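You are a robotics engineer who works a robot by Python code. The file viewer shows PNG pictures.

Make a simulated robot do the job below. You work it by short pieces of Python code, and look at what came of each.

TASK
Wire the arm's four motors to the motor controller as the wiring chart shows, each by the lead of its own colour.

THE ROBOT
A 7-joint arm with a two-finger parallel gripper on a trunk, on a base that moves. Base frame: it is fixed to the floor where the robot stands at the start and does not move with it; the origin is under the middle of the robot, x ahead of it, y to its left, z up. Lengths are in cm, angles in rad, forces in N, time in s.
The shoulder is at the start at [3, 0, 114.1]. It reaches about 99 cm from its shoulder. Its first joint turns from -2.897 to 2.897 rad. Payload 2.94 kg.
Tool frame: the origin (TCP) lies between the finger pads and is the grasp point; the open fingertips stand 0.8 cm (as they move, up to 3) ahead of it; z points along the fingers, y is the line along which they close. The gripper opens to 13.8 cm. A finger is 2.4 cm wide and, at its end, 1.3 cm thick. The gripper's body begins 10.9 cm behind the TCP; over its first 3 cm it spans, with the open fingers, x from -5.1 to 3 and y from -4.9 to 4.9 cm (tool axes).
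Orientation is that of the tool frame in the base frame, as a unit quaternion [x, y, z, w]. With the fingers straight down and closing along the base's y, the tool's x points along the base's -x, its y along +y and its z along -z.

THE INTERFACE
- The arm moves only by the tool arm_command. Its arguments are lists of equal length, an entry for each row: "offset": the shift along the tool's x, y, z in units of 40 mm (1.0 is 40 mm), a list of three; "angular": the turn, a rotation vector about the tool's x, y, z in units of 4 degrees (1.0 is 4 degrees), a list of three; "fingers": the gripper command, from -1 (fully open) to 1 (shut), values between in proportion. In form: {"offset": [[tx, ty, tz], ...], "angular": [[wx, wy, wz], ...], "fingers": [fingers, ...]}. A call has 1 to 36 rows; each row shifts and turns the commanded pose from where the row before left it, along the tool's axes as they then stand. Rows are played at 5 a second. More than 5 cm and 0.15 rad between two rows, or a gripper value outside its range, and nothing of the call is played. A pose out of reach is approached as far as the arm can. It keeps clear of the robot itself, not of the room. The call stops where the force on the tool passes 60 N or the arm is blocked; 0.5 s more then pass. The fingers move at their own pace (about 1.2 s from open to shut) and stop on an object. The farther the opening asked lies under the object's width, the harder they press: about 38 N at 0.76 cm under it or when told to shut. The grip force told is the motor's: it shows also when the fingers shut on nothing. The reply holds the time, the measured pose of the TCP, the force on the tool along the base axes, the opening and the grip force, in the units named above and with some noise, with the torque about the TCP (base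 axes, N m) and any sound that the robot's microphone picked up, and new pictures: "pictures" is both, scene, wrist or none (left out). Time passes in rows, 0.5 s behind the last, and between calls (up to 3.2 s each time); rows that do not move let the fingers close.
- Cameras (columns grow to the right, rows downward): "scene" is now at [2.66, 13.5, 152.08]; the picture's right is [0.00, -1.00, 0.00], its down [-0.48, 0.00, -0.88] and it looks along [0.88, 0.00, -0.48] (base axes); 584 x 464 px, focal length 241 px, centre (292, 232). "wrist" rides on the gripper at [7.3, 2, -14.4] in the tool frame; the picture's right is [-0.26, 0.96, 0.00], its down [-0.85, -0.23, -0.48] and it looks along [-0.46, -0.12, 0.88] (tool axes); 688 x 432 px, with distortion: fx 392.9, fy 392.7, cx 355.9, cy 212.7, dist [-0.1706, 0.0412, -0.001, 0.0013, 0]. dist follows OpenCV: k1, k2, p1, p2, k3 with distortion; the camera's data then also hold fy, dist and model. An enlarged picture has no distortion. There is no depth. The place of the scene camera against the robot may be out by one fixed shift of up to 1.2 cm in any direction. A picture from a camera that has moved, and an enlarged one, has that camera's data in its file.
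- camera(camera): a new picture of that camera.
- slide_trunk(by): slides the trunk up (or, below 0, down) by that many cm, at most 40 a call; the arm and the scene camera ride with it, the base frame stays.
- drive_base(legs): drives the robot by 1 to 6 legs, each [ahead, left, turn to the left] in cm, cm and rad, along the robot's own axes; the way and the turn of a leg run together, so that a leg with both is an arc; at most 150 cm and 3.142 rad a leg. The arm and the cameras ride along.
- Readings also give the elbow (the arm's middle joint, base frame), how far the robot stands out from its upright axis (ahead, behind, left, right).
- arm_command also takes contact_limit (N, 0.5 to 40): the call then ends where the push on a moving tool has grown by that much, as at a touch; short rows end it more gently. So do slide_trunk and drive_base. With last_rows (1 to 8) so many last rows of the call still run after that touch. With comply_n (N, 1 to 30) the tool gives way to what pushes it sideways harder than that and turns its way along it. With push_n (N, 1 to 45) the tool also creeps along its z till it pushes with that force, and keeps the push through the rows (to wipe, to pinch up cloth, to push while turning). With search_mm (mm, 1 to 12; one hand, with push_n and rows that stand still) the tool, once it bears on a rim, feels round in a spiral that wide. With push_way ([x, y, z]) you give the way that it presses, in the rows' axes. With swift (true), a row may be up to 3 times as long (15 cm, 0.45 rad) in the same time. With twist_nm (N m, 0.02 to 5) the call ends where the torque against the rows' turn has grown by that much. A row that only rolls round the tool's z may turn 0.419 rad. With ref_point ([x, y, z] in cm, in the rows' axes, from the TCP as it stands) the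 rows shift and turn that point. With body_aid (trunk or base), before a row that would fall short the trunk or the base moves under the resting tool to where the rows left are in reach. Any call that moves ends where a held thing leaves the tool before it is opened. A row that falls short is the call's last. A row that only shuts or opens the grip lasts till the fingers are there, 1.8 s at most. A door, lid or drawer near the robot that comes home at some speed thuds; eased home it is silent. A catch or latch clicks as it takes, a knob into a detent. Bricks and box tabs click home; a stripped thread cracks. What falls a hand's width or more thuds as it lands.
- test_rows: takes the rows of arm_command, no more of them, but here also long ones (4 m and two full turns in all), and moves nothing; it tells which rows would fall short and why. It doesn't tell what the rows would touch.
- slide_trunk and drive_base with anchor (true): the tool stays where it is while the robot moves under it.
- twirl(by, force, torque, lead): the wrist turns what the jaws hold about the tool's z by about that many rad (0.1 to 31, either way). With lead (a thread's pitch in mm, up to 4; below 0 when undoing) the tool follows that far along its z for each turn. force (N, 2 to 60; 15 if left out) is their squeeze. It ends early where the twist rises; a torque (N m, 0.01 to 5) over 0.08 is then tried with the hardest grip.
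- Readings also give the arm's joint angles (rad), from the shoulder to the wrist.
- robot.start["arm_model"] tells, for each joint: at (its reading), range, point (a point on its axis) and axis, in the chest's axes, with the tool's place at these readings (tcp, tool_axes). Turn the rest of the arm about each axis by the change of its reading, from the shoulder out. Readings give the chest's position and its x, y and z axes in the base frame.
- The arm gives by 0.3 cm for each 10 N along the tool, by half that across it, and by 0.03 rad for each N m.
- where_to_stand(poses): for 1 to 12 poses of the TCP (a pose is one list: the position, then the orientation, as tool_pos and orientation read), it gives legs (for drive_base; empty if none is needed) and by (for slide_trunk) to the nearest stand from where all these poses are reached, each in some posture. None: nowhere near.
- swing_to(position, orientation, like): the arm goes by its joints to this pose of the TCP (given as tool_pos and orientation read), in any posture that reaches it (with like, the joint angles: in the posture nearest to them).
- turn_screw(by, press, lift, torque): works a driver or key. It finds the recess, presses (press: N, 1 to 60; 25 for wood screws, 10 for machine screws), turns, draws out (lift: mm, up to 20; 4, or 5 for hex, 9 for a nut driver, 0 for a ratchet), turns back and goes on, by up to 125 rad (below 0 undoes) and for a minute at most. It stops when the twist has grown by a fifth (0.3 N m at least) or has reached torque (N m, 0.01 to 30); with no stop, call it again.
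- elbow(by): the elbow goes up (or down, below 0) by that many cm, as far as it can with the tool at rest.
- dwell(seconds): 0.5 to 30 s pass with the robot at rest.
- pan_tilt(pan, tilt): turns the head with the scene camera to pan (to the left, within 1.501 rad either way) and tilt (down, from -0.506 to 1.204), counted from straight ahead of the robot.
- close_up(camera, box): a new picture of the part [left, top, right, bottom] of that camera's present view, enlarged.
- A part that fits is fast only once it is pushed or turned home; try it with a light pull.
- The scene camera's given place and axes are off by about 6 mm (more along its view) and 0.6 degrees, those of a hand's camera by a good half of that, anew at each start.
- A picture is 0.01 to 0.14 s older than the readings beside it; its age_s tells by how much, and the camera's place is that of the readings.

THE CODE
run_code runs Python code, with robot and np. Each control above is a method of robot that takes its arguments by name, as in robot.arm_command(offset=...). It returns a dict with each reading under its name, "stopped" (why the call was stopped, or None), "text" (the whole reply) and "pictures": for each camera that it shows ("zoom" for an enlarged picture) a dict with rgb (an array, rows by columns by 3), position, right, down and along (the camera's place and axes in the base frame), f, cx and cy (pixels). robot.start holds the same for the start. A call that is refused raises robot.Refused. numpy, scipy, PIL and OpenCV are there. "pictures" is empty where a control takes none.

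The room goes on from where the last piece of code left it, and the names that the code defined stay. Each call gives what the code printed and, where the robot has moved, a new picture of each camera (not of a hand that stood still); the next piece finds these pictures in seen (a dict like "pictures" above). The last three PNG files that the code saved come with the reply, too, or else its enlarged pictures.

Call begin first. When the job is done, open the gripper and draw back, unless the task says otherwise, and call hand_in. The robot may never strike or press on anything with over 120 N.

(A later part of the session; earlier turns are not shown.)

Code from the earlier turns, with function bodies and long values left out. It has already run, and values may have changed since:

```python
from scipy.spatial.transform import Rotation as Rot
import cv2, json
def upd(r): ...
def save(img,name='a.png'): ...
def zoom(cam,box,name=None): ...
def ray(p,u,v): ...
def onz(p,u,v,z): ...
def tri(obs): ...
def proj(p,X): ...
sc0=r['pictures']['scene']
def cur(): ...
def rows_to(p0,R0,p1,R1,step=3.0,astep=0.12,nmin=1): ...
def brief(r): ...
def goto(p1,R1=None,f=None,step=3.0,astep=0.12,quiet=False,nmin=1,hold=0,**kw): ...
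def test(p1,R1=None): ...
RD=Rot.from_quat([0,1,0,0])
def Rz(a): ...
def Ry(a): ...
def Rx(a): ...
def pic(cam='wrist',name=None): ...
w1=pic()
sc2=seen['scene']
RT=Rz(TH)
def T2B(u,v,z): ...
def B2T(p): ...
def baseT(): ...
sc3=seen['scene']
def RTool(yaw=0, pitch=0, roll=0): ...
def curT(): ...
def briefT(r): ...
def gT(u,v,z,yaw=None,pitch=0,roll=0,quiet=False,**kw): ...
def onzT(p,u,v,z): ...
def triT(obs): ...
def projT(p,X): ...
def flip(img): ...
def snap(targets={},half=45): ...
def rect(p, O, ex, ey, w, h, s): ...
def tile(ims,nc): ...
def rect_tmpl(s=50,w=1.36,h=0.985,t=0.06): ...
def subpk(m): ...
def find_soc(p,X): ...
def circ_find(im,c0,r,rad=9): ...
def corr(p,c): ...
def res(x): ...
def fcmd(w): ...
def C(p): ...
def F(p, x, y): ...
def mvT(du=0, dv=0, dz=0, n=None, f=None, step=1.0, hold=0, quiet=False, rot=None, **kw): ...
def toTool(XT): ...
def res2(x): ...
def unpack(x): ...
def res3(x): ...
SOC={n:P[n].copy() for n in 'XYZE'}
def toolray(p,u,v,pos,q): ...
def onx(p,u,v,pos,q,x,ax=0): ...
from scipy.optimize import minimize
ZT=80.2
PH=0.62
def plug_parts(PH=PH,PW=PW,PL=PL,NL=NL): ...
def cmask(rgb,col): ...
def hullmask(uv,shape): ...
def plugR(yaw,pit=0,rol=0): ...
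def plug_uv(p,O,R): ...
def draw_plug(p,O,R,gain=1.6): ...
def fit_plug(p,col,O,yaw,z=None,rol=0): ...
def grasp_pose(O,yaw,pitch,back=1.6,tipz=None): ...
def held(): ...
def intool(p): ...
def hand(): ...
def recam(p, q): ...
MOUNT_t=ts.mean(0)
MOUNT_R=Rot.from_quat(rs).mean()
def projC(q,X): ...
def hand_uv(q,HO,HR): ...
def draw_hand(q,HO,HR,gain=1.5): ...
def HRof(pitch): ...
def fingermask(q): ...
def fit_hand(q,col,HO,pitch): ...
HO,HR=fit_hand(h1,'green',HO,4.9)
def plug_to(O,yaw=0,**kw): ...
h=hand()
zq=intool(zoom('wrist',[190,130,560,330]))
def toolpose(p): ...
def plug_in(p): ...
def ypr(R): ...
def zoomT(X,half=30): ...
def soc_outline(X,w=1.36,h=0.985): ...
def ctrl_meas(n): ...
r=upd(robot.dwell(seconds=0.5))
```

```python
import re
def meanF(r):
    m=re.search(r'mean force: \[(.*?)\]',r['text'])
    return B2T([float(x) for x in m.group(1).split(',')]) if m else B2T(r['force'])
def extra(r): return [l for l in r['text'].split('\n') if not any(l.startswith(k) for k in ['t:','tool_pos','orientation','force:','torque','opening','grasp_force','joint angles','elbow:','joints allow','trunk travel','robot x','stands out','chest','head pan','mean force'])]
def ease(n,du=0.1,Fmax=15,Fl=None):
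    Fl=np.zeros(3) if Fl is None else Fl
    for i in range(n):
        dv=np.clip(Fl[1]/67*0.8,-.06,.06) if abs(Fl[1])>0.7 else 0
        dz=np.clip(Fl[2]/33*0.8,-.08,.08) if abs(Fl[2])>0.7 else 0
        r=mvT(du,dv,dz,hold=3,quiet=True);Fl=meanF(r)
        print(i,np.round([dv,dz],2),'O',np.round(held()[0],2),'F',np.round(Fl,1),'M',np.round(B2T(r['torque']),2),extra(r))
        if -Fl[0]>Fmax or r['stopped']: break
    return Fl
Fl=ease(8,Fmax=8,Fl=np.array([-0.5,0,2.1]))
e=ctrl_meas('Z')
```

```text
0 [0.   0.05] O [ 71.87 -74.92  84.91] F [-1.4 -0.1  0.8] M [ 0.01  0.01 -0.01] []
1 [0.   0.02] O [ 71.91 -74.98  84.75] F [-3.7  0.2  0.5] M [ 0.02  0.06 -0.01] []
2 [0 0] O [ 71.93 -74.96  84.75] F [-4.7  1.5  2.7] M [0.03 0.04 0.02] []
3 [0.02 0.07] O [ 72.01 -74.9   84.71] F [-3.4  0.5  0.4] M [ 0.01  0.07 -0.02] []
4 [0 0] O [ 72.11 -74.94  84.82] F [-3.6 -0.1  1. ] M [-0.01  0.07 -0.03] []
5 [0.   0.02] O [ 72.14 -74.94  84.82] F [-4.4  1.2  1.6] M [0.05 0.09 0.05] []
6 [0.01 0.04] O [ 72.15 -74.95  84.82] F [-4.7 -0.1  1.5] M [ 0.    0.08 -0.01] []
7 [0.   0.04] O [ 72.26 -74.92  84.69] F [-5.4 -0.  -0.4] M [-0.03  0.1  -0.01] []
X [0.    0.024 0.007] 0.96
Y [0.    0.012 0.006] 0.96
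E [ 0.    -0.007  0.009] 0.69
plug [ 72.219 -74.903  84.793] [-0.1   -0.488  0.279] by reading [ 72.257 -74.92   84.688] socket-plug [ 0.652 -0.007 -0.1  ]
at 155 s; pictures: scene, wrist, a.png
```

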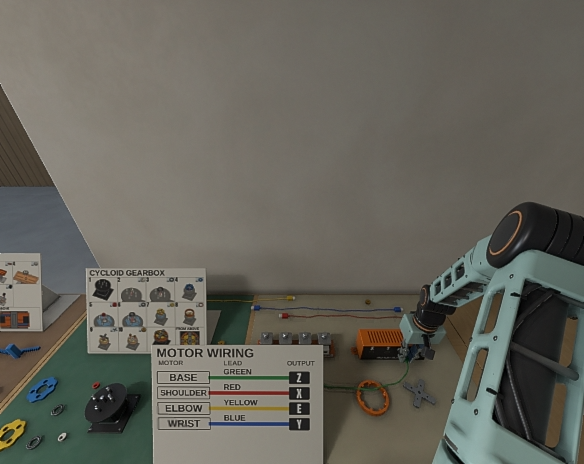

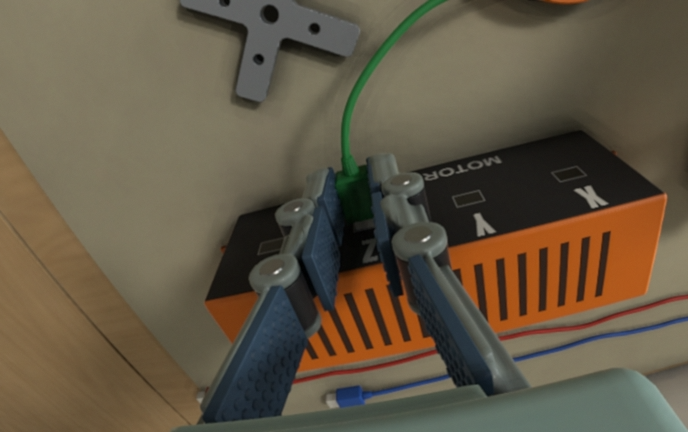

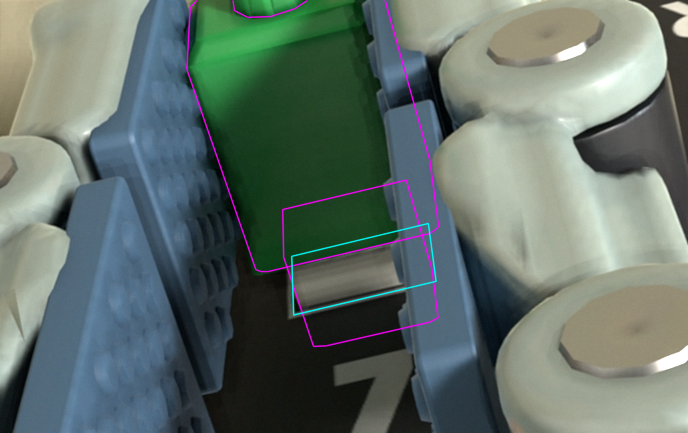

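```python
Fl=ease(14,Fmax=16,Fl=Fl)
e=ctrl_meas('Z')
```

```text
0 [0 0] O [ 72.31 -74.93  84.7 ] F [-7.3  0.2 -0. ] M [-0.01  0.18  0.  ] []
1 [0 0] O [ 72.35 -74.85  84.88] F [-7.7 -0.4 -0.4] M [-0.02  0.18 -0.02] []
2 [0 0] O [ 72.39 -74.84  84.88] F [-9.1  0.1  0.4] M [-0.01  0.15  0.  ] []
3 [0 0] O [ 72.52 -74.91  84.83] F [-10.8   1.7   0.6] M [0.05 0.25 0.04] []
4 [0.02 0.  ] O [ 72.53 -74.89  84.83] F [-11.   -0.    0.6] M [ 0.01  0.27 -0.01] []
5 [0 0] O [ 72.7  -74.87  84.79] F [-10.5  -0.2   0.5] M [ 0.01  0.22 -0.04] []
6 [0 0] O [ 72.78 -74.77  84.85] F [-9.2 -0.3  0.2] M [-0.    0.22 -0.04] ['heard: snap']
7 [0 0] O [ 72.82 -74.97  84.8 ] F [-9.9  0.2  0.5] M [-0.01  0.21  0.  ] []
8 [0 0] O [ 72.83 -74.97  84.8 ] F [-10.9  -0.1   0.5] M [-0.05  0.28 -0.01] []
9 [0 0] O [ 72.84 -74.97  84.81] F [-12.2  -0.3   1.1] M [ 0.02  0.28 -0.01] []
10 [0.   0.03] O [ 72.83 -74.98  84.8 ] F [-14.3  -0.1   1.5] M [0.01 0.31 0.  ] []
11 [0.   0.04] O [ 72.83 -74.97  84.81] F [-16.6  -0.1   1.6] M [-0.    0.35  0.03] []
X [ 0.     0.037 -0.013] 0.96
Y [ 0.     0.035 -0.03 ] 0.95
E [ 0.     0.02  -0.061] 0.89
plug [ 72.839 -74.873  84.737] [-0.155 -1.243  0.424] by reading [ 72.835 -74.974  84.809] socket-plug [ 0.032 -0.023 -0.085]
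at 166 s; pictures: scene, wrist, a.png
```

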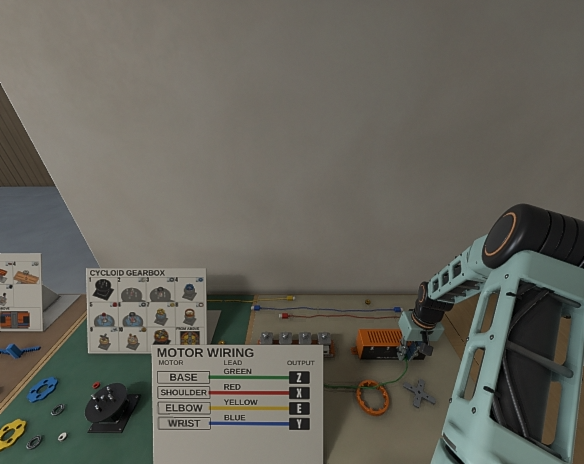

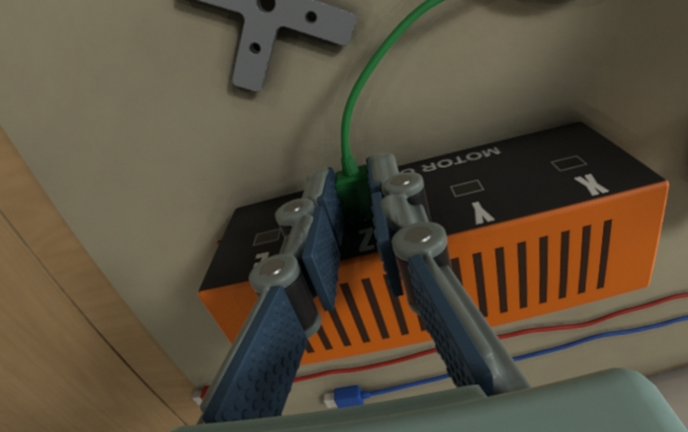

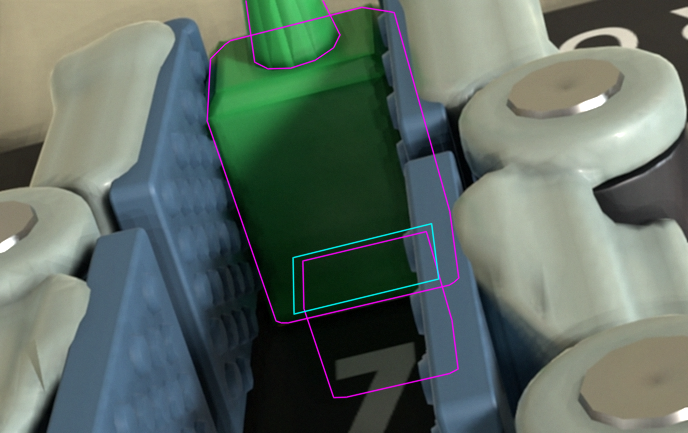

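```python
def relax(target=0.0,n=10):
    r=upd(robot.dwell(seconds=0.5));Fl=meanF(r)
    for i in range(n):
        if abs(Fl[0]-target)<0.8: break
        du=np.clip((Fl[0]-target)/30,-0.25,0.25)
        dz=np.clip(Fl[2]/33*0.6,-.06,.06) if abs(Fl[2])>0.7 else 0
        r=mvT(du,0,dz,hold=3,quiet=True);Fl=meanF(r)
        print('relax',round(du,2),np.round(held()[0],2),np.round(Fl,1),extra(r))
    return Fl
relax(2.0)
relax(0.0)
r=mvT(f=fcmd(2.7),hold=3)
r=mvT(-0.3,0,6,step=1.0,contact_limit=5)
r=gT(67,-75,96,0,5,hold=1)
z=zoomT(SOC['Z']-[1,0,0],50);save(np.clip(flip(z['rgb'])*1.4,0,255).astype(np.uint8),'a.png')
```

```text
relax -0.25 [ 72.83 -74.97  84.81] [-11.4  -0.7   0.2] []
relax -0.25 [ 72.83 -74.98  84.8 ] [-7.4 -0.7 -2.5] []
relax -0.25 [ 72.83 -74.97  84.8 ] [-5.4 -0.5 -0.9] []
relax -0.25 [ 72.83 -74.98  84.8 ] [-0.6 -0.6 -2.9] []
relax -0.09 [ 72.82 -74.98  84.79] [ 1.8 -0.  -3.2] []
relax 0.09 [ 72.82 -74.98  84.79] [ 0.6  0.3 -0.1] []
t 173.6 T [ 71.12 -75.01  87.23] ypr [-0.4  5.   0.3] F [ 1.  -0.4  1.2] M [ 0.    0.   -0.01] open 2.68 gf 0.1 elb [ 50. -70. 144.] ['mean force: [0.05, 0.23, 0.12]']
t 176.4 T [ 70.86 -74.98  93.28] ypr [-0.4  4.9  0.1] F [ 0.8  0.2 -0.5] M [-0.02  0.01 -0.01] open 2.68 gf 0.1 elb [ 47. -69. 147.] []
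t 177.2 T [ 66.91 -74.87  95.96] ypr [0.2 5.1 0.2] F [ 0.4 -0.5  0.7] M [ 0.01 -0.01  0.02] open 2.68 gf 0.8 elb [ 44. -68. 150.] []
at 177 s; pictures: scene, wrist, a.png
```

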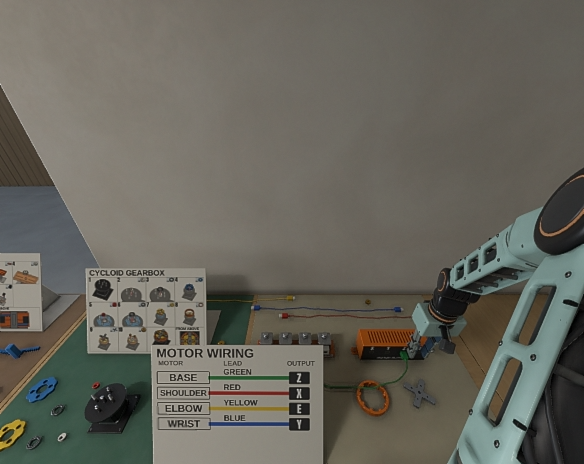

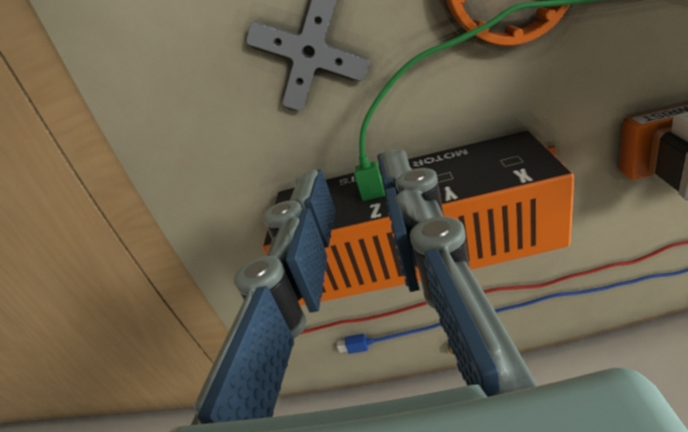

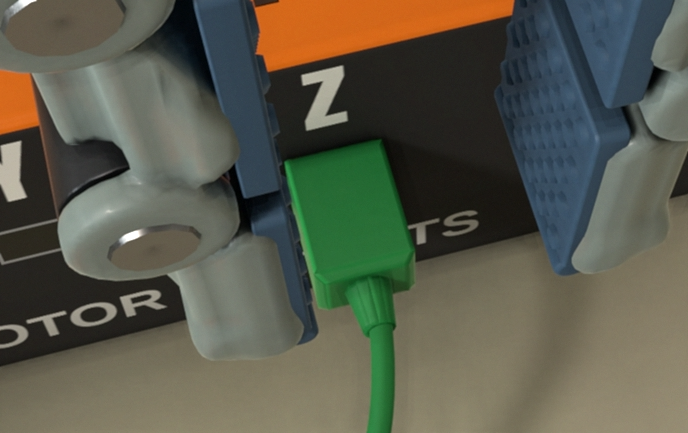

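```python
r=gT(73,-68,104,0,0,f=-1)
r=gT(74,-58,104,90,0)
wa=pic()
r=gT(74,-24,103,90,0,hold=1)
wb=pic()
save(wa['rgb'],'a.png')
```

```text
t 178.7 T [ 73.27 -67.95 104.06] ypr [-0.4  0.2 -0.4] F [ 0.4 -0.5 -1. ] M [-0.01 -0.02  0.01] open 13.81 gf 0.0 elb [ 45. -63. 152.] []
t 181.7 T [ 73.81 -58.23 104.07] ypr [90.2  0.   0.2] F [ 0.4  0.1 -0.7] M [0.03 0.01 0.01] open 13.81 gf 0.0 elb [ 45. -64. 151.] []
t 184.7 T [ 74.11 -24.03 103.  ] ypr [90.1  0.   0.2] F [-0.4 -0.4  0.4] M [ 0.01 -0.01 -0.02] open 13.81 gf 0.1 elb [ 53. -47. 146.] []
at 185 s; pictures: scene, wrist, a.png
```

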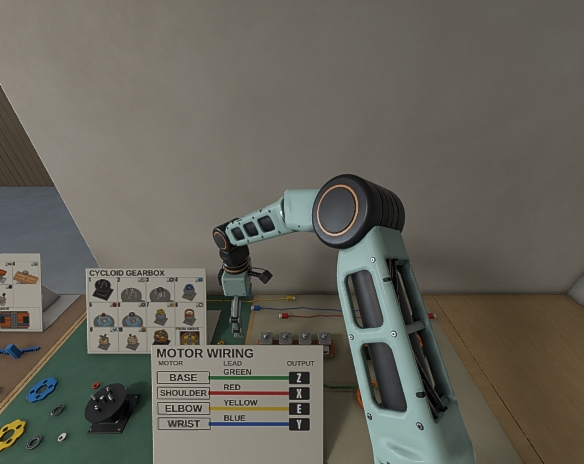

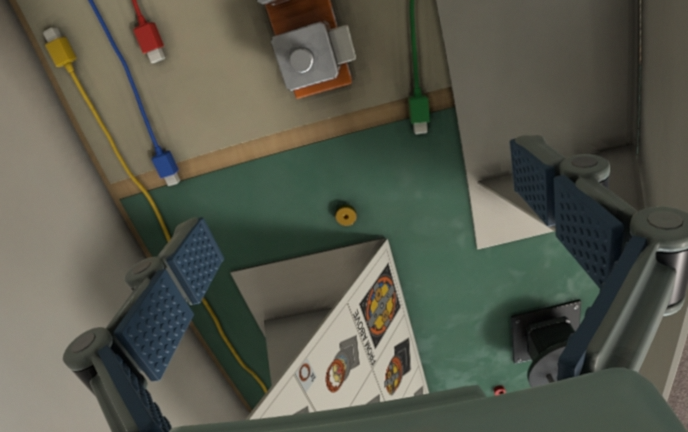

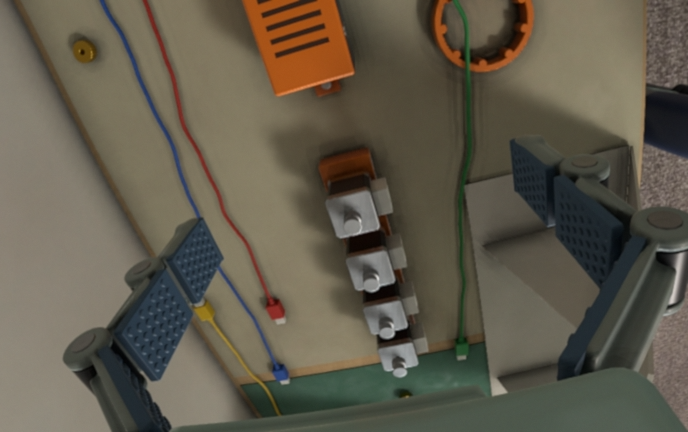

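```python
q=C(wb);print(onzT(q,419,108,81.2),'foot edge',onzT(q,455,110,80.4),onzT(q,477,249,80.4))
def cmask(rgb,col):
    h=cv2.cvtColor(cv2.GaussianBlur(rgb,(0,0),1.0),cv2.COLOR_RGB2HSV).astype(float);H,Sa,V=h[...,0],h[...,1]/255,h[...,2]
    if col=='green': return (H>55)&(H<75)&(Sa>0.5)&(V>15)
    if col=='red': return ((H<6)|(H>170))&(Sa>0.55)&(V>20)
    if col=='blue': return (H>105)&(H<122)&(Sa>0.6)&(V>20)
    if col=='yellow': return (H>17)&(H<32)&(Sa>0.68)&(V>30)
X0=onzT(q,419,108,81.2)
z=zoomT(X0,35)
O,y,im=fit_plug(C(z),'green',X0,80);print(O,y);save(im,'a.png')
hs=cv2.cvtColor(z['rgb'],cv2.COLOR_RGB2HSV);print(hs[216,344],hs[400,100],hs[400,344])
# chart top edge from scene and wrist views
print(triT([(sc3,186,207),(sc0,322,295),(sc2,324,117)]),triT([(sc3,316,207),(sc0,443,281),(C(w1),184,177)]))
```

```text
[ 68.49  -21.764  81.2  ] foot edge [ 65.075 -20.515  80.4  ] [64.943 -3.991 80.4  ]
[ 68.622 -20.216  80.82 ] 83.51986527451396
[ 64 160  62] [70 85 54] [68 85 45]
(array([ 62.041,  -4.537, 105.814]), array([0.759, 0.412, 1.153])) (array([ 60.66 , -45.919, 106.97 ]), array([0.555, 0.556, 0.191]))
at 185 s; pictures: a.png
```

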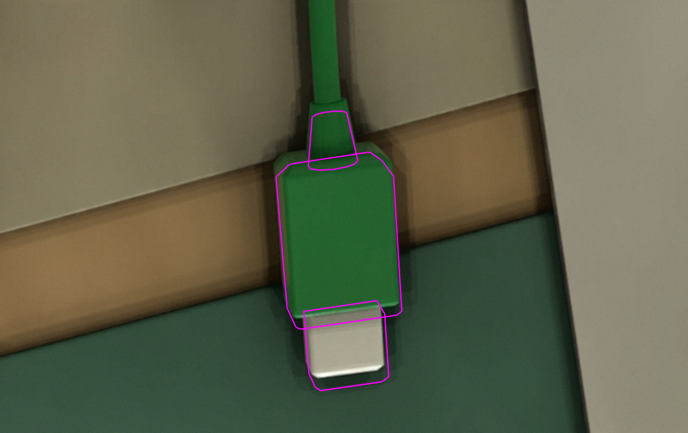

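```python
zs_=[z]
for (u,v,zz,yaw) in [(73,-22,100,60),(75,-20,100,120),(74,-20,100,170)]:
    pass
r=gT(72,-20,99,60,0,hold=1); zs_.append(zoomT(O-[0,1,0],28))
r=gT(76,-21,101,20,0,hold=1); zs_.append(zoomT(O-[0,1,0],28))
r=gT(72,-20,99,110,0,hold=1); zs_.append(zoomT(O-[0,1,0],28))
r=gT(73,-20,99,145,0,hold=1); zs_.append(zoomT(O-[0,1,0],28))
zs_=[x for x in zs_ if x is not None]
save(np.clip(tile([x['rgb'] for x in zs_],2)*1.5,0,255).astype(np.uint8),'a.png')
```

```text
t 186.2 T [ 71.95 -19.9   99.03] ypr [59.7  0.1 -0.2] F [ 0.2  0.2 -0.3] M [ 0.01 -0.01 -0.01] open 13.81 gf 0.1 elb [ 53. -43. 145.] []
t 187.7 T [ 76.11 -21.02 101.  ] ypr [19.8 -0.3  0.4] F [ 0.1 -0.  -1. ] M [ 0.01  0.01 -0.03] open 13.81 gf 0.1 elb [ 53. -42. 144.] []
t 190.9 T [ 71.81 -20.07  99.01] ypr [110.5  -0.   -0. ] F [-0.3  1.5 -0.3] M [-0.01  0.03 -0.03] open 13.81 gf 0.2 elb [ 55. -45. 144.] []
t 192.6 T [ 72.97 -19.87  99.08] ypr [145.1  -0.    0.1] F [-0.2 -0.5 -0.8] M [ 0.01 -0.02  0.  ] open 13.81 gf 0.1 elb [ 56. -47. 142.] []
at 193 s; pictures: scene, wrist, a.png
```

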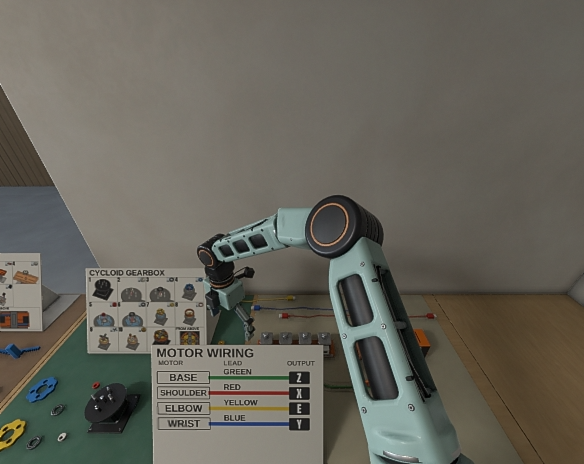

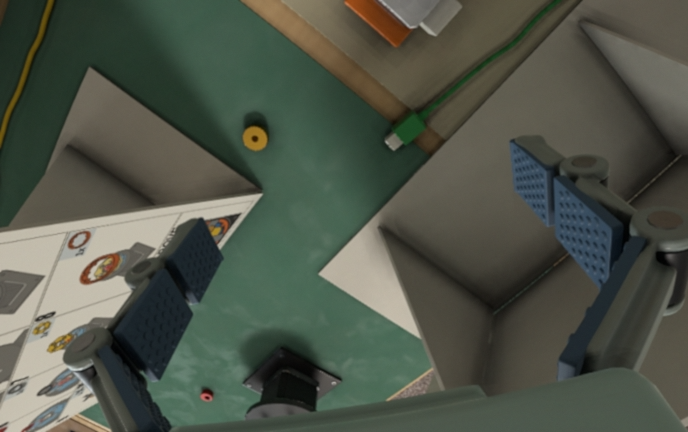

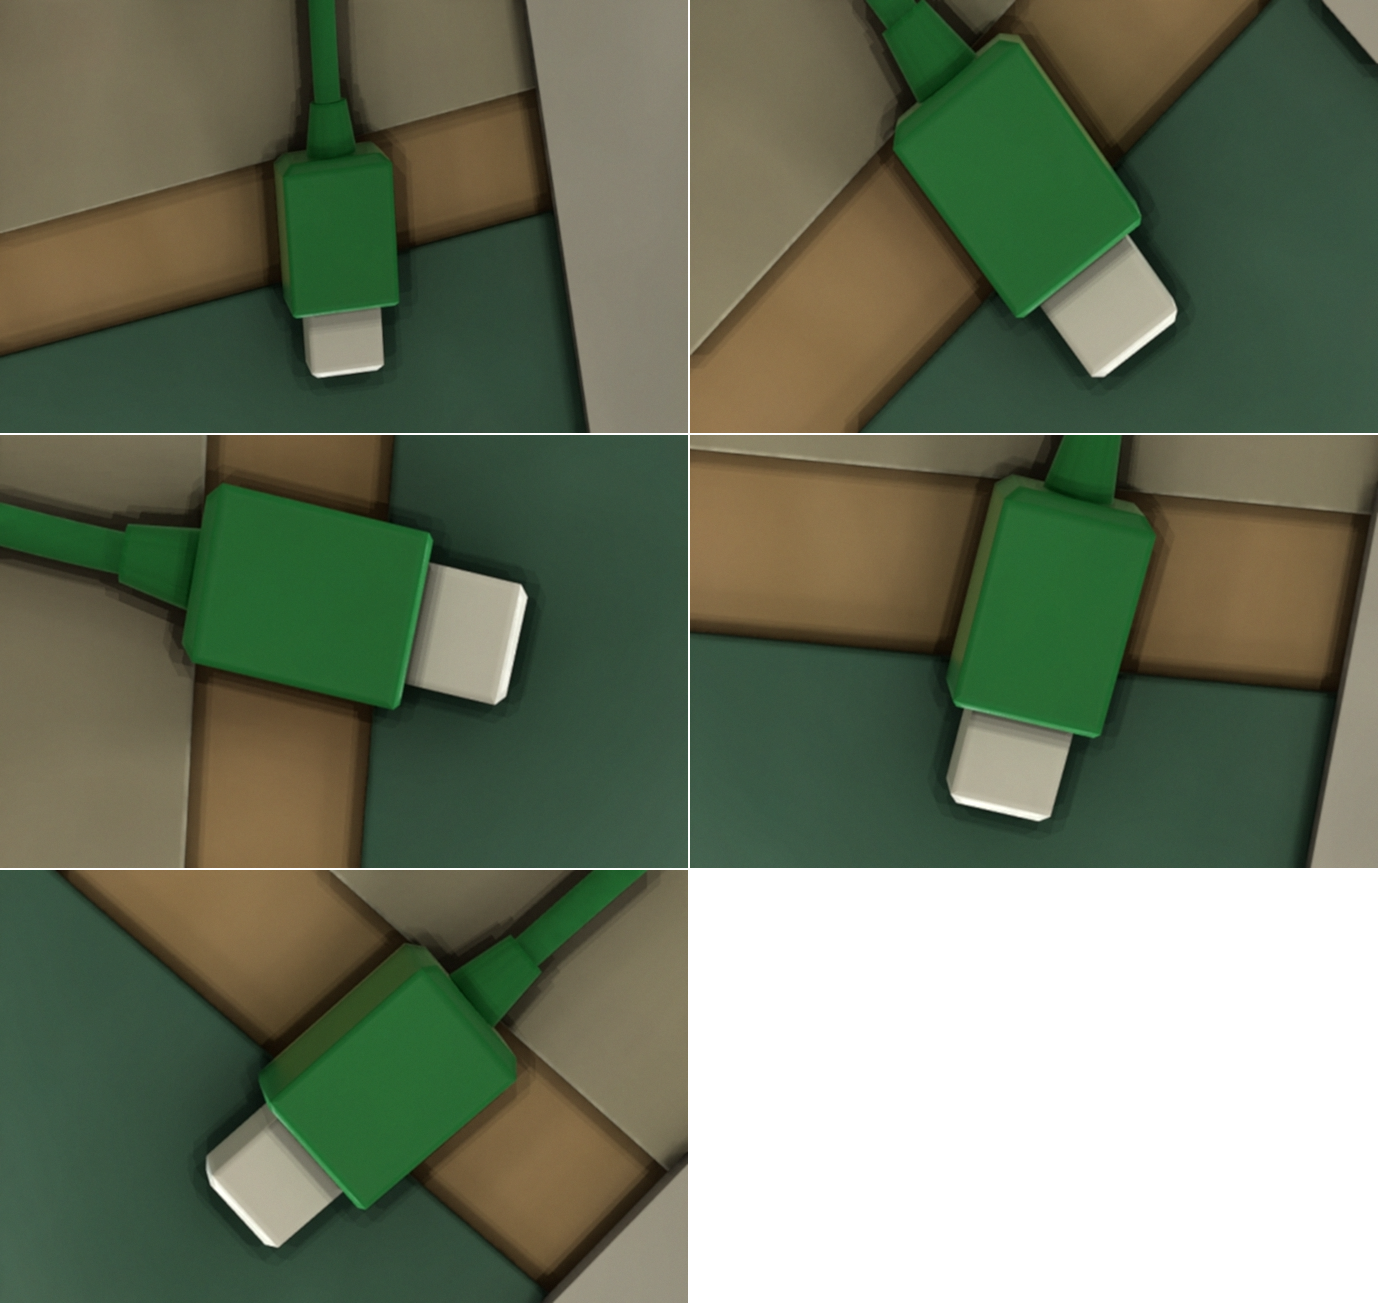

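```python
pts={'r+':[(286,168),(207,152),(197,224),(313,64),(422,98)],'r-':[(391,158),(334,45),(225,52),(463,102),(514,212)],'f+':[(295,314),(328,313),(392,270),(267,266),(274,230)],'f-':[(397,302),(448,216),(427,100),(409,298),(365,335)]}
Q={}
for k,v in pts.items():
    Q[k],rs_=triT([(C(p),*uv) for p,uv in zip(zs_,v)]);print(k,Q[k],rs_)
ax=(Q['f+']+Q['f-']-Q['r+']-Q['r-'])/2;print(ax,np.degrees(np.arctan2(ax[1],ax[0])),np.degrees(np.arcsin(ax[2]/np.linalg.norm(ax))))
for xy in [(344,250),(300,330),(280,290),(405,300),(100,400)]: print(zs_[0]['rgb'][xy[1],xy[0]],hs[xy[1],xy[0]])
```

```text
r+ [ 69.112 -22.845  81.321] [0.006 0.028 0.097 0.133 0.108]
r- [ 67.471 -22.625  81.444] [0.059 0.058 0.076 0.124 0.101]
f+ [ 69.383 -20.718  81.574] [0.113 0.054 0.074 0.108 0.087]
f- [ 67.775 -20.509  81.609] [0.128 0.065 0.078 0.119 0.075]
[0.287 2.121 0.209] 82.29080052511216 5.567878433072454
[22 62 28] [ 65 165  62]
[ 9 17 11] [ 68 120  17]
[ 8 14  9] [ 65 109  14]
[21 33 24] [68 93 33]
[36 54 42] [70 85 54]
at 193 s; pictures: none, as the robot has not moved
```

```python
def cmask(rgb,col):
    h=cv2.cvtColor(cv2.GaussianBlur(rgb,(0,0),1.0),cv2.COLOR_RGB2HSV).astype(float);H,Sa,V=h[...,0],h[...,1]/255,h[...,2]
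    if col=='green': return (H>40)&(H<75)&(Sa>0.47)&(V>27)
    if col=='red': return ((H<6)|(H>170))&(Sa>0.55)&(V>20)
    if col=='blue': return (H>105)&(H<122)&(Sa>0.5)&(V>25)
    if col=='yellow': return (H>17)&(H<32)&(Sa>0.68)&(V>30)
def fit_plug(p,col,O,yaw,z=None,rol=0,pit=0,starts=(-20,0,20)):
    z=ZT+PH if z is None else z
    m=cmask(p['rgb'],col).astype(np.float32); sh=m.shape
    def cost(x,blur=0):
        b,n,s=plug_uv(p,[x[0],x[1],z],plugR(x[2]*30,pit,rol))
        B=hullmask(b,sh);N=hullmask(n,sh);Sx=hullmask(s,sh)
        M=np.maximum(B,Sx); w=1-np.minimum(N,M)
        return float(np.sum(w*M*(1-2*m)))/1000
    best=None
    k=max(3,int(0.9*p['f']/np.linalg.norm(T2B(*O)-p['position'])))
    er=cv2.morphologyEx(m.astype(np.uint8),cv2.MORPH_OPEN,cv2.getStructuringElement(cv2.MORPH_ELLIPSE,(k,k)))
    nl,lab,st,cen=cv2.connectedComponentsWithStats(er); pc=projT(p,O)[0]
    j=1+np.argmin(np.linalg.norm(cen[1:]-pc,axis=1))
    c0=onzT(p,*cen[j],z)
    for dy in starts:
        y=yaw+dy; x0=np.r_[c0[:2]+1.2*np.array([np.cos(np.radians(y)),np.sin(np.radians(y))]),y/30]
        r=minimize(cost,x0,method='Nelder-Mead',options=dict(initial_simplex=np.vstack([x0,x0+np.eye(3)*0.2]),xatol=0.004,fatol=0.002))
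        if best is None or r.fun<best.fun: best=r
    O=np.array([best.x[0],best.x[1],z]);y=best.x[2]*30
    return O,y,draw_plug(p,O,plugR(y,pit,rol))
ims=[]
for p in zs_:
    O,y,im=fit_plug(C(p),'green',[68.6,-20.5,81],82,z=80.98,pit=5.5);print(O,y);ims.append(im[:,100:588])
r=gT(73,-22,100,83,0,f=fcmd(2.5))
G=grasp_pose([68.6,-20.55,81],82.3,0)
r=gT(G[0]+0.5,G[1],95,82.3,0,step=1.5,contact_limit=4)
r=gT(G[0],G[1],88.5,82.3,0,step=1.0,contact_limit=4,hold=2)
z=zoomT([68.6,-21.5,81],45)
O,y,im=fit_plug(C(z),'green',[68.6,-20.5,81],82,z=80.98,pit=5.5);print(O,y);ims.append(im[:,100:588])
save(tile(ims,3),'a.png')
```

```text
[ 68.639 -20.376  80.98 ] 82.54681737816216
[ 68.562 -20.497  80.98 ] 83.02953790461179
[ 68.587 -20.437  80.98 ] 82.91420534317538
[ 68.65  -20.535  80.98 ] 82.56387124520454
[ 68.501 -20.495  80.98 ] 82.1059756053852
t 194.9 T [ 73.15 -22.06  99.98] ypr [82.6 -0.  -0.3] F [-0.  -0.1  0.1] M [ 0.    0.   -0.03] open 2.51 gf 0.1 elb [ 54. -45. 145.] []
t 198.1 T [ 68.76 -22.19  94.97] ypr [82.3 -0.2  0.2] F [-0.4 -0.4  0.1] M [-0.    0.04  0.  ] open 2.51 gf 0.1 elb [ 54. -44. 144.] []
t 201.2 T [ 68.39 -22.08  88.4 ] ypr [82.3  0.2 -0.2] F [-0.1 -0.5 -0.1] M [ 0.02 -0.03  0.01] open 2.51 gf 0.0 elb [ 56. -43. 141.] ['mean force: [-0.06, 0.25, -0.3]']
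[ 68.517 -20.504  80.98 ] 83.10486530293095
at 201 s; pictures: scene, wrist, a.png
```

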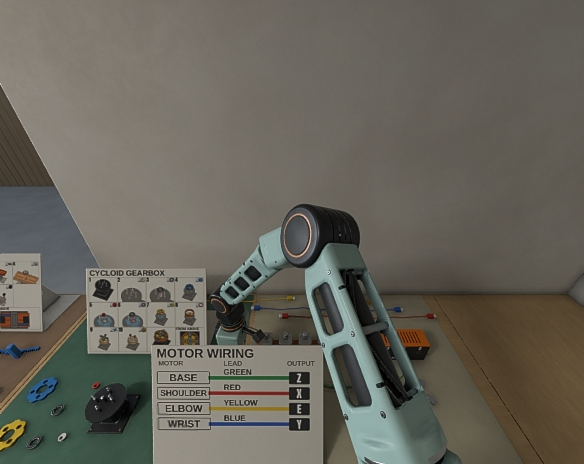

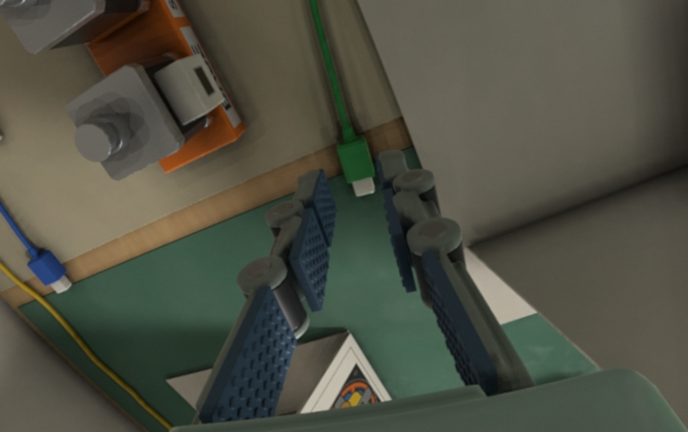

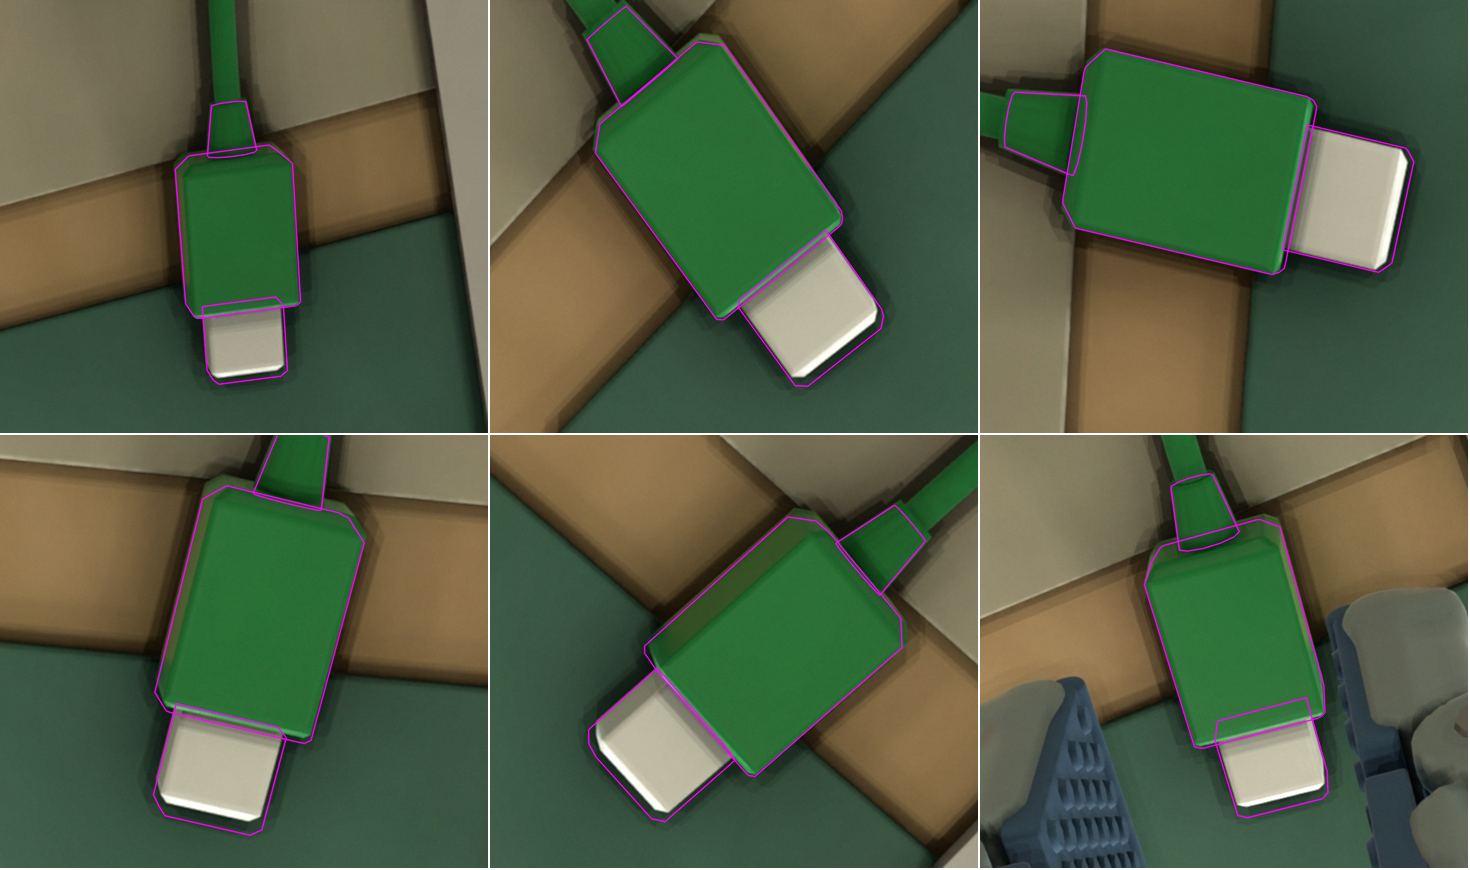

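```python
def delta_to_grasp(z,O,y,pitch,back=1.62,tipz=None):
    # use the picture's own pose for u,v (noise cancels) and the mean of both readings for z
    P,R=toolpose(z);PT=B2T(P); PT[2]=(PT[2]+curT()[0][2])/2
    return grasp_pose(O,y,pitch,back,tipz)-PT
O,y,im=fit_plug(C(z),'green',[68.6,-20.5,81],82,z=80.9,pit=5.5)
dd=delta_to_grasp(z,O,y,0,back=1.68,tipz=80.33);print(O,dd)
r=mvT(*dd,step=0.4,contact_limit=3,hold=2,rot=[0,0,0.4])
z=zoomT([68.6,-21.5,81],50)
O,y,im=fit_plug(C(z),'green',O,82,z=80.9,pit=5.5);print(O,y,toTool(O));save(im,'a.png')
```

```text
[ 68.536 -20.472  80.9  ] [ 0.104 -0.027 -5.094]
t 204.4 T [ 68.46 -22.    83.48] ypr [82.6  0.3 -0. ] F [-0.4  0.2  0. ] M [-0.02  0.02  0.01] open 2.51 gf 0.0 elb [ 57. -41. 138.] ['mean force: [-0.17, -0.02, -0.42]']
[ 68.596 -20.375  80.9  ] 82.82706543979873 [-1.616  0.073  2.589]
at 204 s; pictures: scene, wrist, a.png
```

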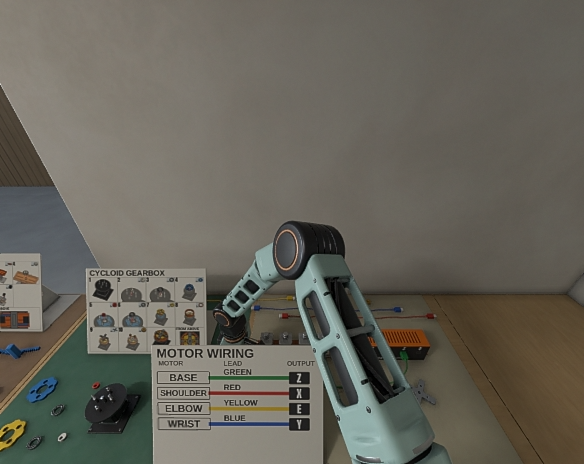

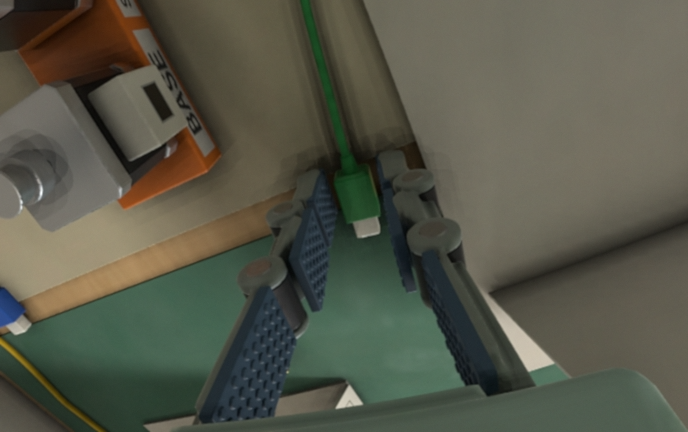

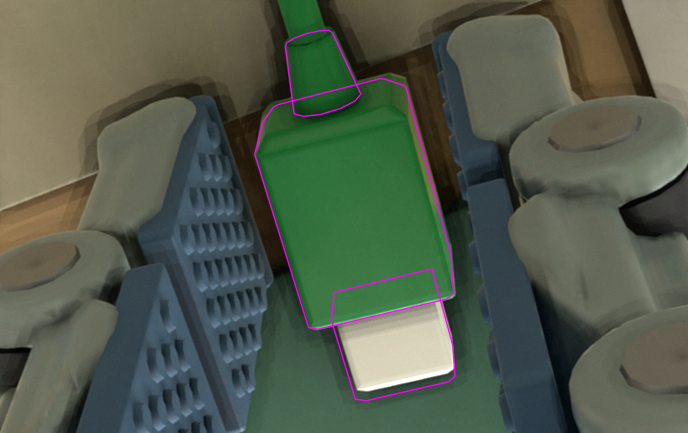

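```python
zb=zoomT(SOC['BASE'],40)
r=mvT(0.05,0,-0.1,hold=1,quiet=True)
r=mvT(f=fcmd(1.6),hold=2,quiet=True)
r=mvT(f=1,hold=3)
z=zoomT([68.6,-21.5,81],50);zz_=(B2T(toolpose(z)[0])[2]+curT()[0][2])/2;print(zz_)
PITCH=-5.3
HO,HR=fit_hand(hand(),'green',np.array([-1.6,0,zz_-80.9]),PITCH);print(HO)
h=hand();im1=draw_hand(h,HO,HR)
im2=np.clip(zb['rgb']*1.5,0,255).astype(np.uint8)
cv2.polylines(im2,[(projT(C(zb),soc_outline(SOC['BASE'],1.3,0.92))*16).astype(np.int32)],True,(0,255,255),1,cv2.LINE_AA,4)
save(tile([im1,im2],1),'a.png')
ca,sa=np.cos(np.radians(15.3)),np.sin(np.radians(15.3))
HULL=[(r_*ca-t*sa,r_*sa+t*ca,zz) for r_,zz in[(10.5,-15.7),(8.6,-17.8),(8.8,-13)] for t in(-2.2,2.2)]
HULL+=[(x,yy,zz) for x in(-5.1,3) for yy in(-4.9,4.9) for zz in(-10.9,-18)]
HULL+=[(4.8*np.cos(t),4.8*np.sin(t),zz) for t in np.linspace(0,6.28,16) for zz in(-20,-24,-28)]
HULL=np.array(HULL)
def sign_clear(PT,RTm):
    X=np.array(PT)+RTm.apply(HULL)
    # distance to the chart's back face, a segment in (u,z), over v in [-46,-4]
    a=np.array([46.06,80.4]);b=np.array([61.85,107.2]);ab=b-a
    q=X[:,[0,2]]-a;t=np.clip(q@ab/(ab@ab),0,1);dvec=q-t[:,None]*ab
    dist=np.linalg.norm(dvec,axis=1)*np.where((t<1)&(dvec[:,0]<0),-1,1)
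    dv=np.maximum(0,np.maximum(-46-X[:,1],X[:,1]+4))
    return np.min(np.where(dv>0,np.hypot(np.maximum(dist,0),dv),dist))
def lean(yaw,l): return Ry(l)*Rz(yaw)*RD   # table-frame orientation; top leans away from me by l
for yaw in (83,60,40,20,10,0):
    print(yaw,[round(sign_clear([69.8,-29.5,87.3],lean(yaw,l)),2) for l in (0,5.3,8,11)])
```

```text
t 207.1 T [ 68.61 -21.98  83.33] ypr [82.6  0.2 -0.1] F [-0.2  0.5 -0.1] M [-0.04  0.01  0.04] open 1.75 gf 31.7 elb [ 57. -41. 138.] ['mean force: [-0.02, 0.03, 0.13]']
83.30874508765939
[-1.527  0.042  2.416]
83 [np.float64(3.24), np.float64(4.64), np.float64(5.38), np.float64(6.03)]
60 [np.float64(1.22), np.float64(2.11), np.float64(2.62), np.float64(3.22)]
40 [np.float64(-0.03), np.float64(0.8), np.float64(1.28), np.float64(1.85)]
20 [np.float64(-0.19), np.float64(0.63), np.float64(1.11), np.float64(1.68)]
10 [np.float64(-0.2), np.float64(0.62), np.float64(1.1), np.float64(1.66)]
0 [np.float64(-0.24), np.float64(0.58), np.float64(1.05), np.float64(1.62)]
at 207 s; pictures: scene, wrist, a.png
```

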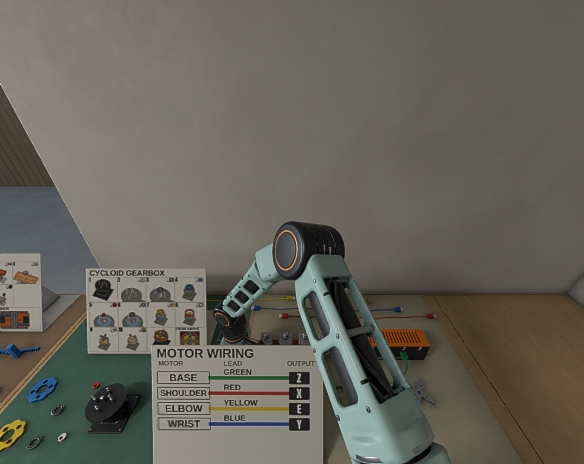

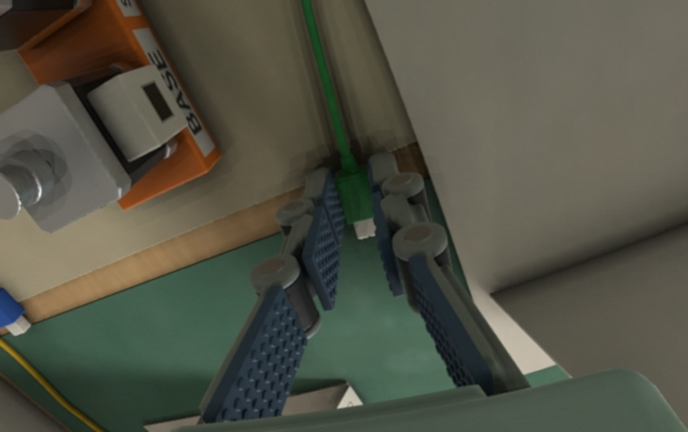

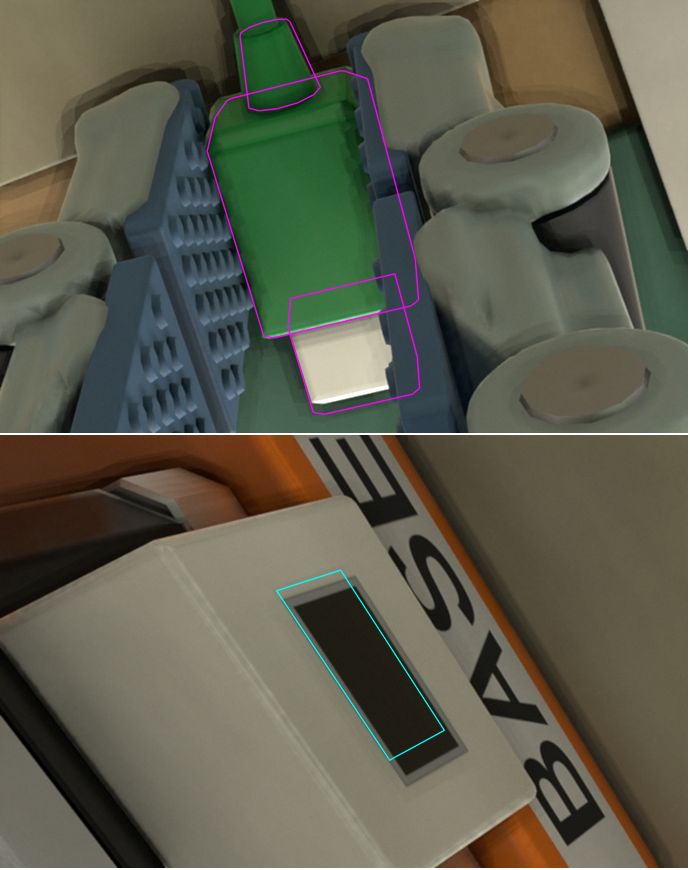

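```python
SOC['BASE'][1]=-29.38;SOC['SHOULDER'][1]=-36.01;SOC['ELBOW'][1]=-42.64;SOC['WRIST'][1]=-49.26
def gL(u,v,z,yaw,l,**kw):
    r=goto(T2B(u,v,z),RT*lean(yaw,l),quiet=True,**kw);briefT(r)
    print('   sign clearance',round(sign_clear(curT()[0],RT.inv()*cur()[1]),2));return r
r=mvT(dz=2,step=0.5,quiet=True)
r=gL(70.5,-24,87.2,80,9,step=0.8,contact_limit=3)
if not r['stopped']: r=gL(70.8,-24.5,87.2,40,9,step=0.8,astep=0.06,contact_limit=3)
if not r['stopped']: r=gL(70.6,-25.5,87.2,0,9,step=0.8,astep=0.06,contact_limit=3)
print(held()[0])
```

```text
t 210.1 T [ 70.54 -24.2   87.16] ypr [80.6 -1.7  9.1] F [-0.6  0.3 -0.6] M [-0.03  0.01  0.03] open 1.75 gf 32.1 elb [ 58. -45. 137.] []
   sign clearance 6.0
t 212.9 T [ 70.74 -24.37  87.19] ypr [39.9 -7.   5.4] F [ 0.8 -0.4  0.4] M [-0.03 -0.02 -0.01] open 1.75 gf 31.8 elb [ 57. -43. 138.] []
   sign clearance 2.28
t 215.8 T [ 70.61 -25.45  87.22] ypr [ 0.1 -8.7  0. ] F [-0.5  0.3 -0.3] M [-0.03 -0.05 -0.01] open 1.75 gf 31.9 elb [ 56. -41. 139.] []
   sign clearance 1.92
[ 71.749 -25.404  84.601]
at 216 s; pictures: scene, wrist
```

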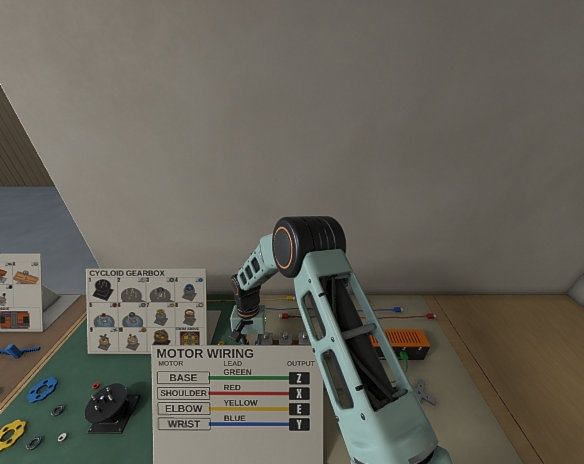

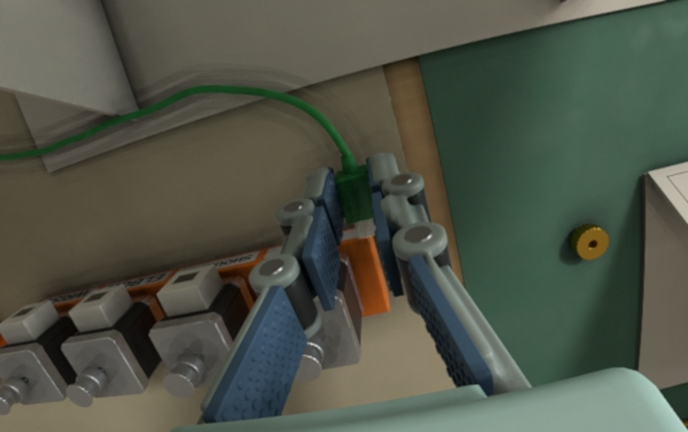

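```python
r=mvT(-0.5,0,0,contact_limit=3,quiet=True)
r=plug_to([71.35,SOC['BASE'][1],84.74],0,step=0.5,contact_limit=3,hold=2)
print(sign_clear(curT()[0],RT.inv()*cur()[1]))
def motor_meas(n,half=36):
    z=zoomT(SOC[n]-[0.6,0,0],half);O,R=plug_in(z)
    im=draw_plug(C(z),O,R,1.8)
    cv2.polylines(im,[(projT(C(z),soc_outline(SOC[n],1.3,0.92))*16).astype(np.int32)],True,(0,255,255),1,cv2.LINE_AA,4)
    ims=[im,np.clip(z['rgb']*1.8,0,255).astype(np.uint8)]
    for k in ['BASE','SHOULDER','ELBOW','WRIST']:
        if k!=n and abs(SOC[k][1]-SOC[n][1])<8:
            z2=zoomT(SOC[k],30)
            if z2 is None: continue
            im=np.clip(z2['rgb']*1.8,0,255).astype(np.uint8)
            cv2.polylines(im,[(projT(C(z2),soc_outline(SOC[k],1.3,0.92))*16).astype(np.int32)],True,(0,255,255),1,cv2.LINE_AA,4);ims.append(im)
    save(tile(ims,2),'a.png')
    print('plug',O,ypr(R),'by reading',held()[0],'socket-plug',SOC[n]-O)
    return z
z=motor_meas('BASE')
```

```text
t 218.6 T [ 70.22 -29.34  87.29] ypr [-0.1 -5.3  0.1] F [ 0.2 -0.8 -0.5] M [ 0.02 -0.    0.04] open 1.75 gf 31.5 elb [ 55. -43. 142.] ['mean force: [0.16, -0.46, -0.37]']
0.9410729435761659
plug [ 71.53  -29.34   84.723] [-0.036  0.013  0.216] by reading [ 71.52  -29.299  84.744] socket-plug [ 1.34  -0.04  -0.033]
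at 219 s; pictures: scene, wrist, a.png
```

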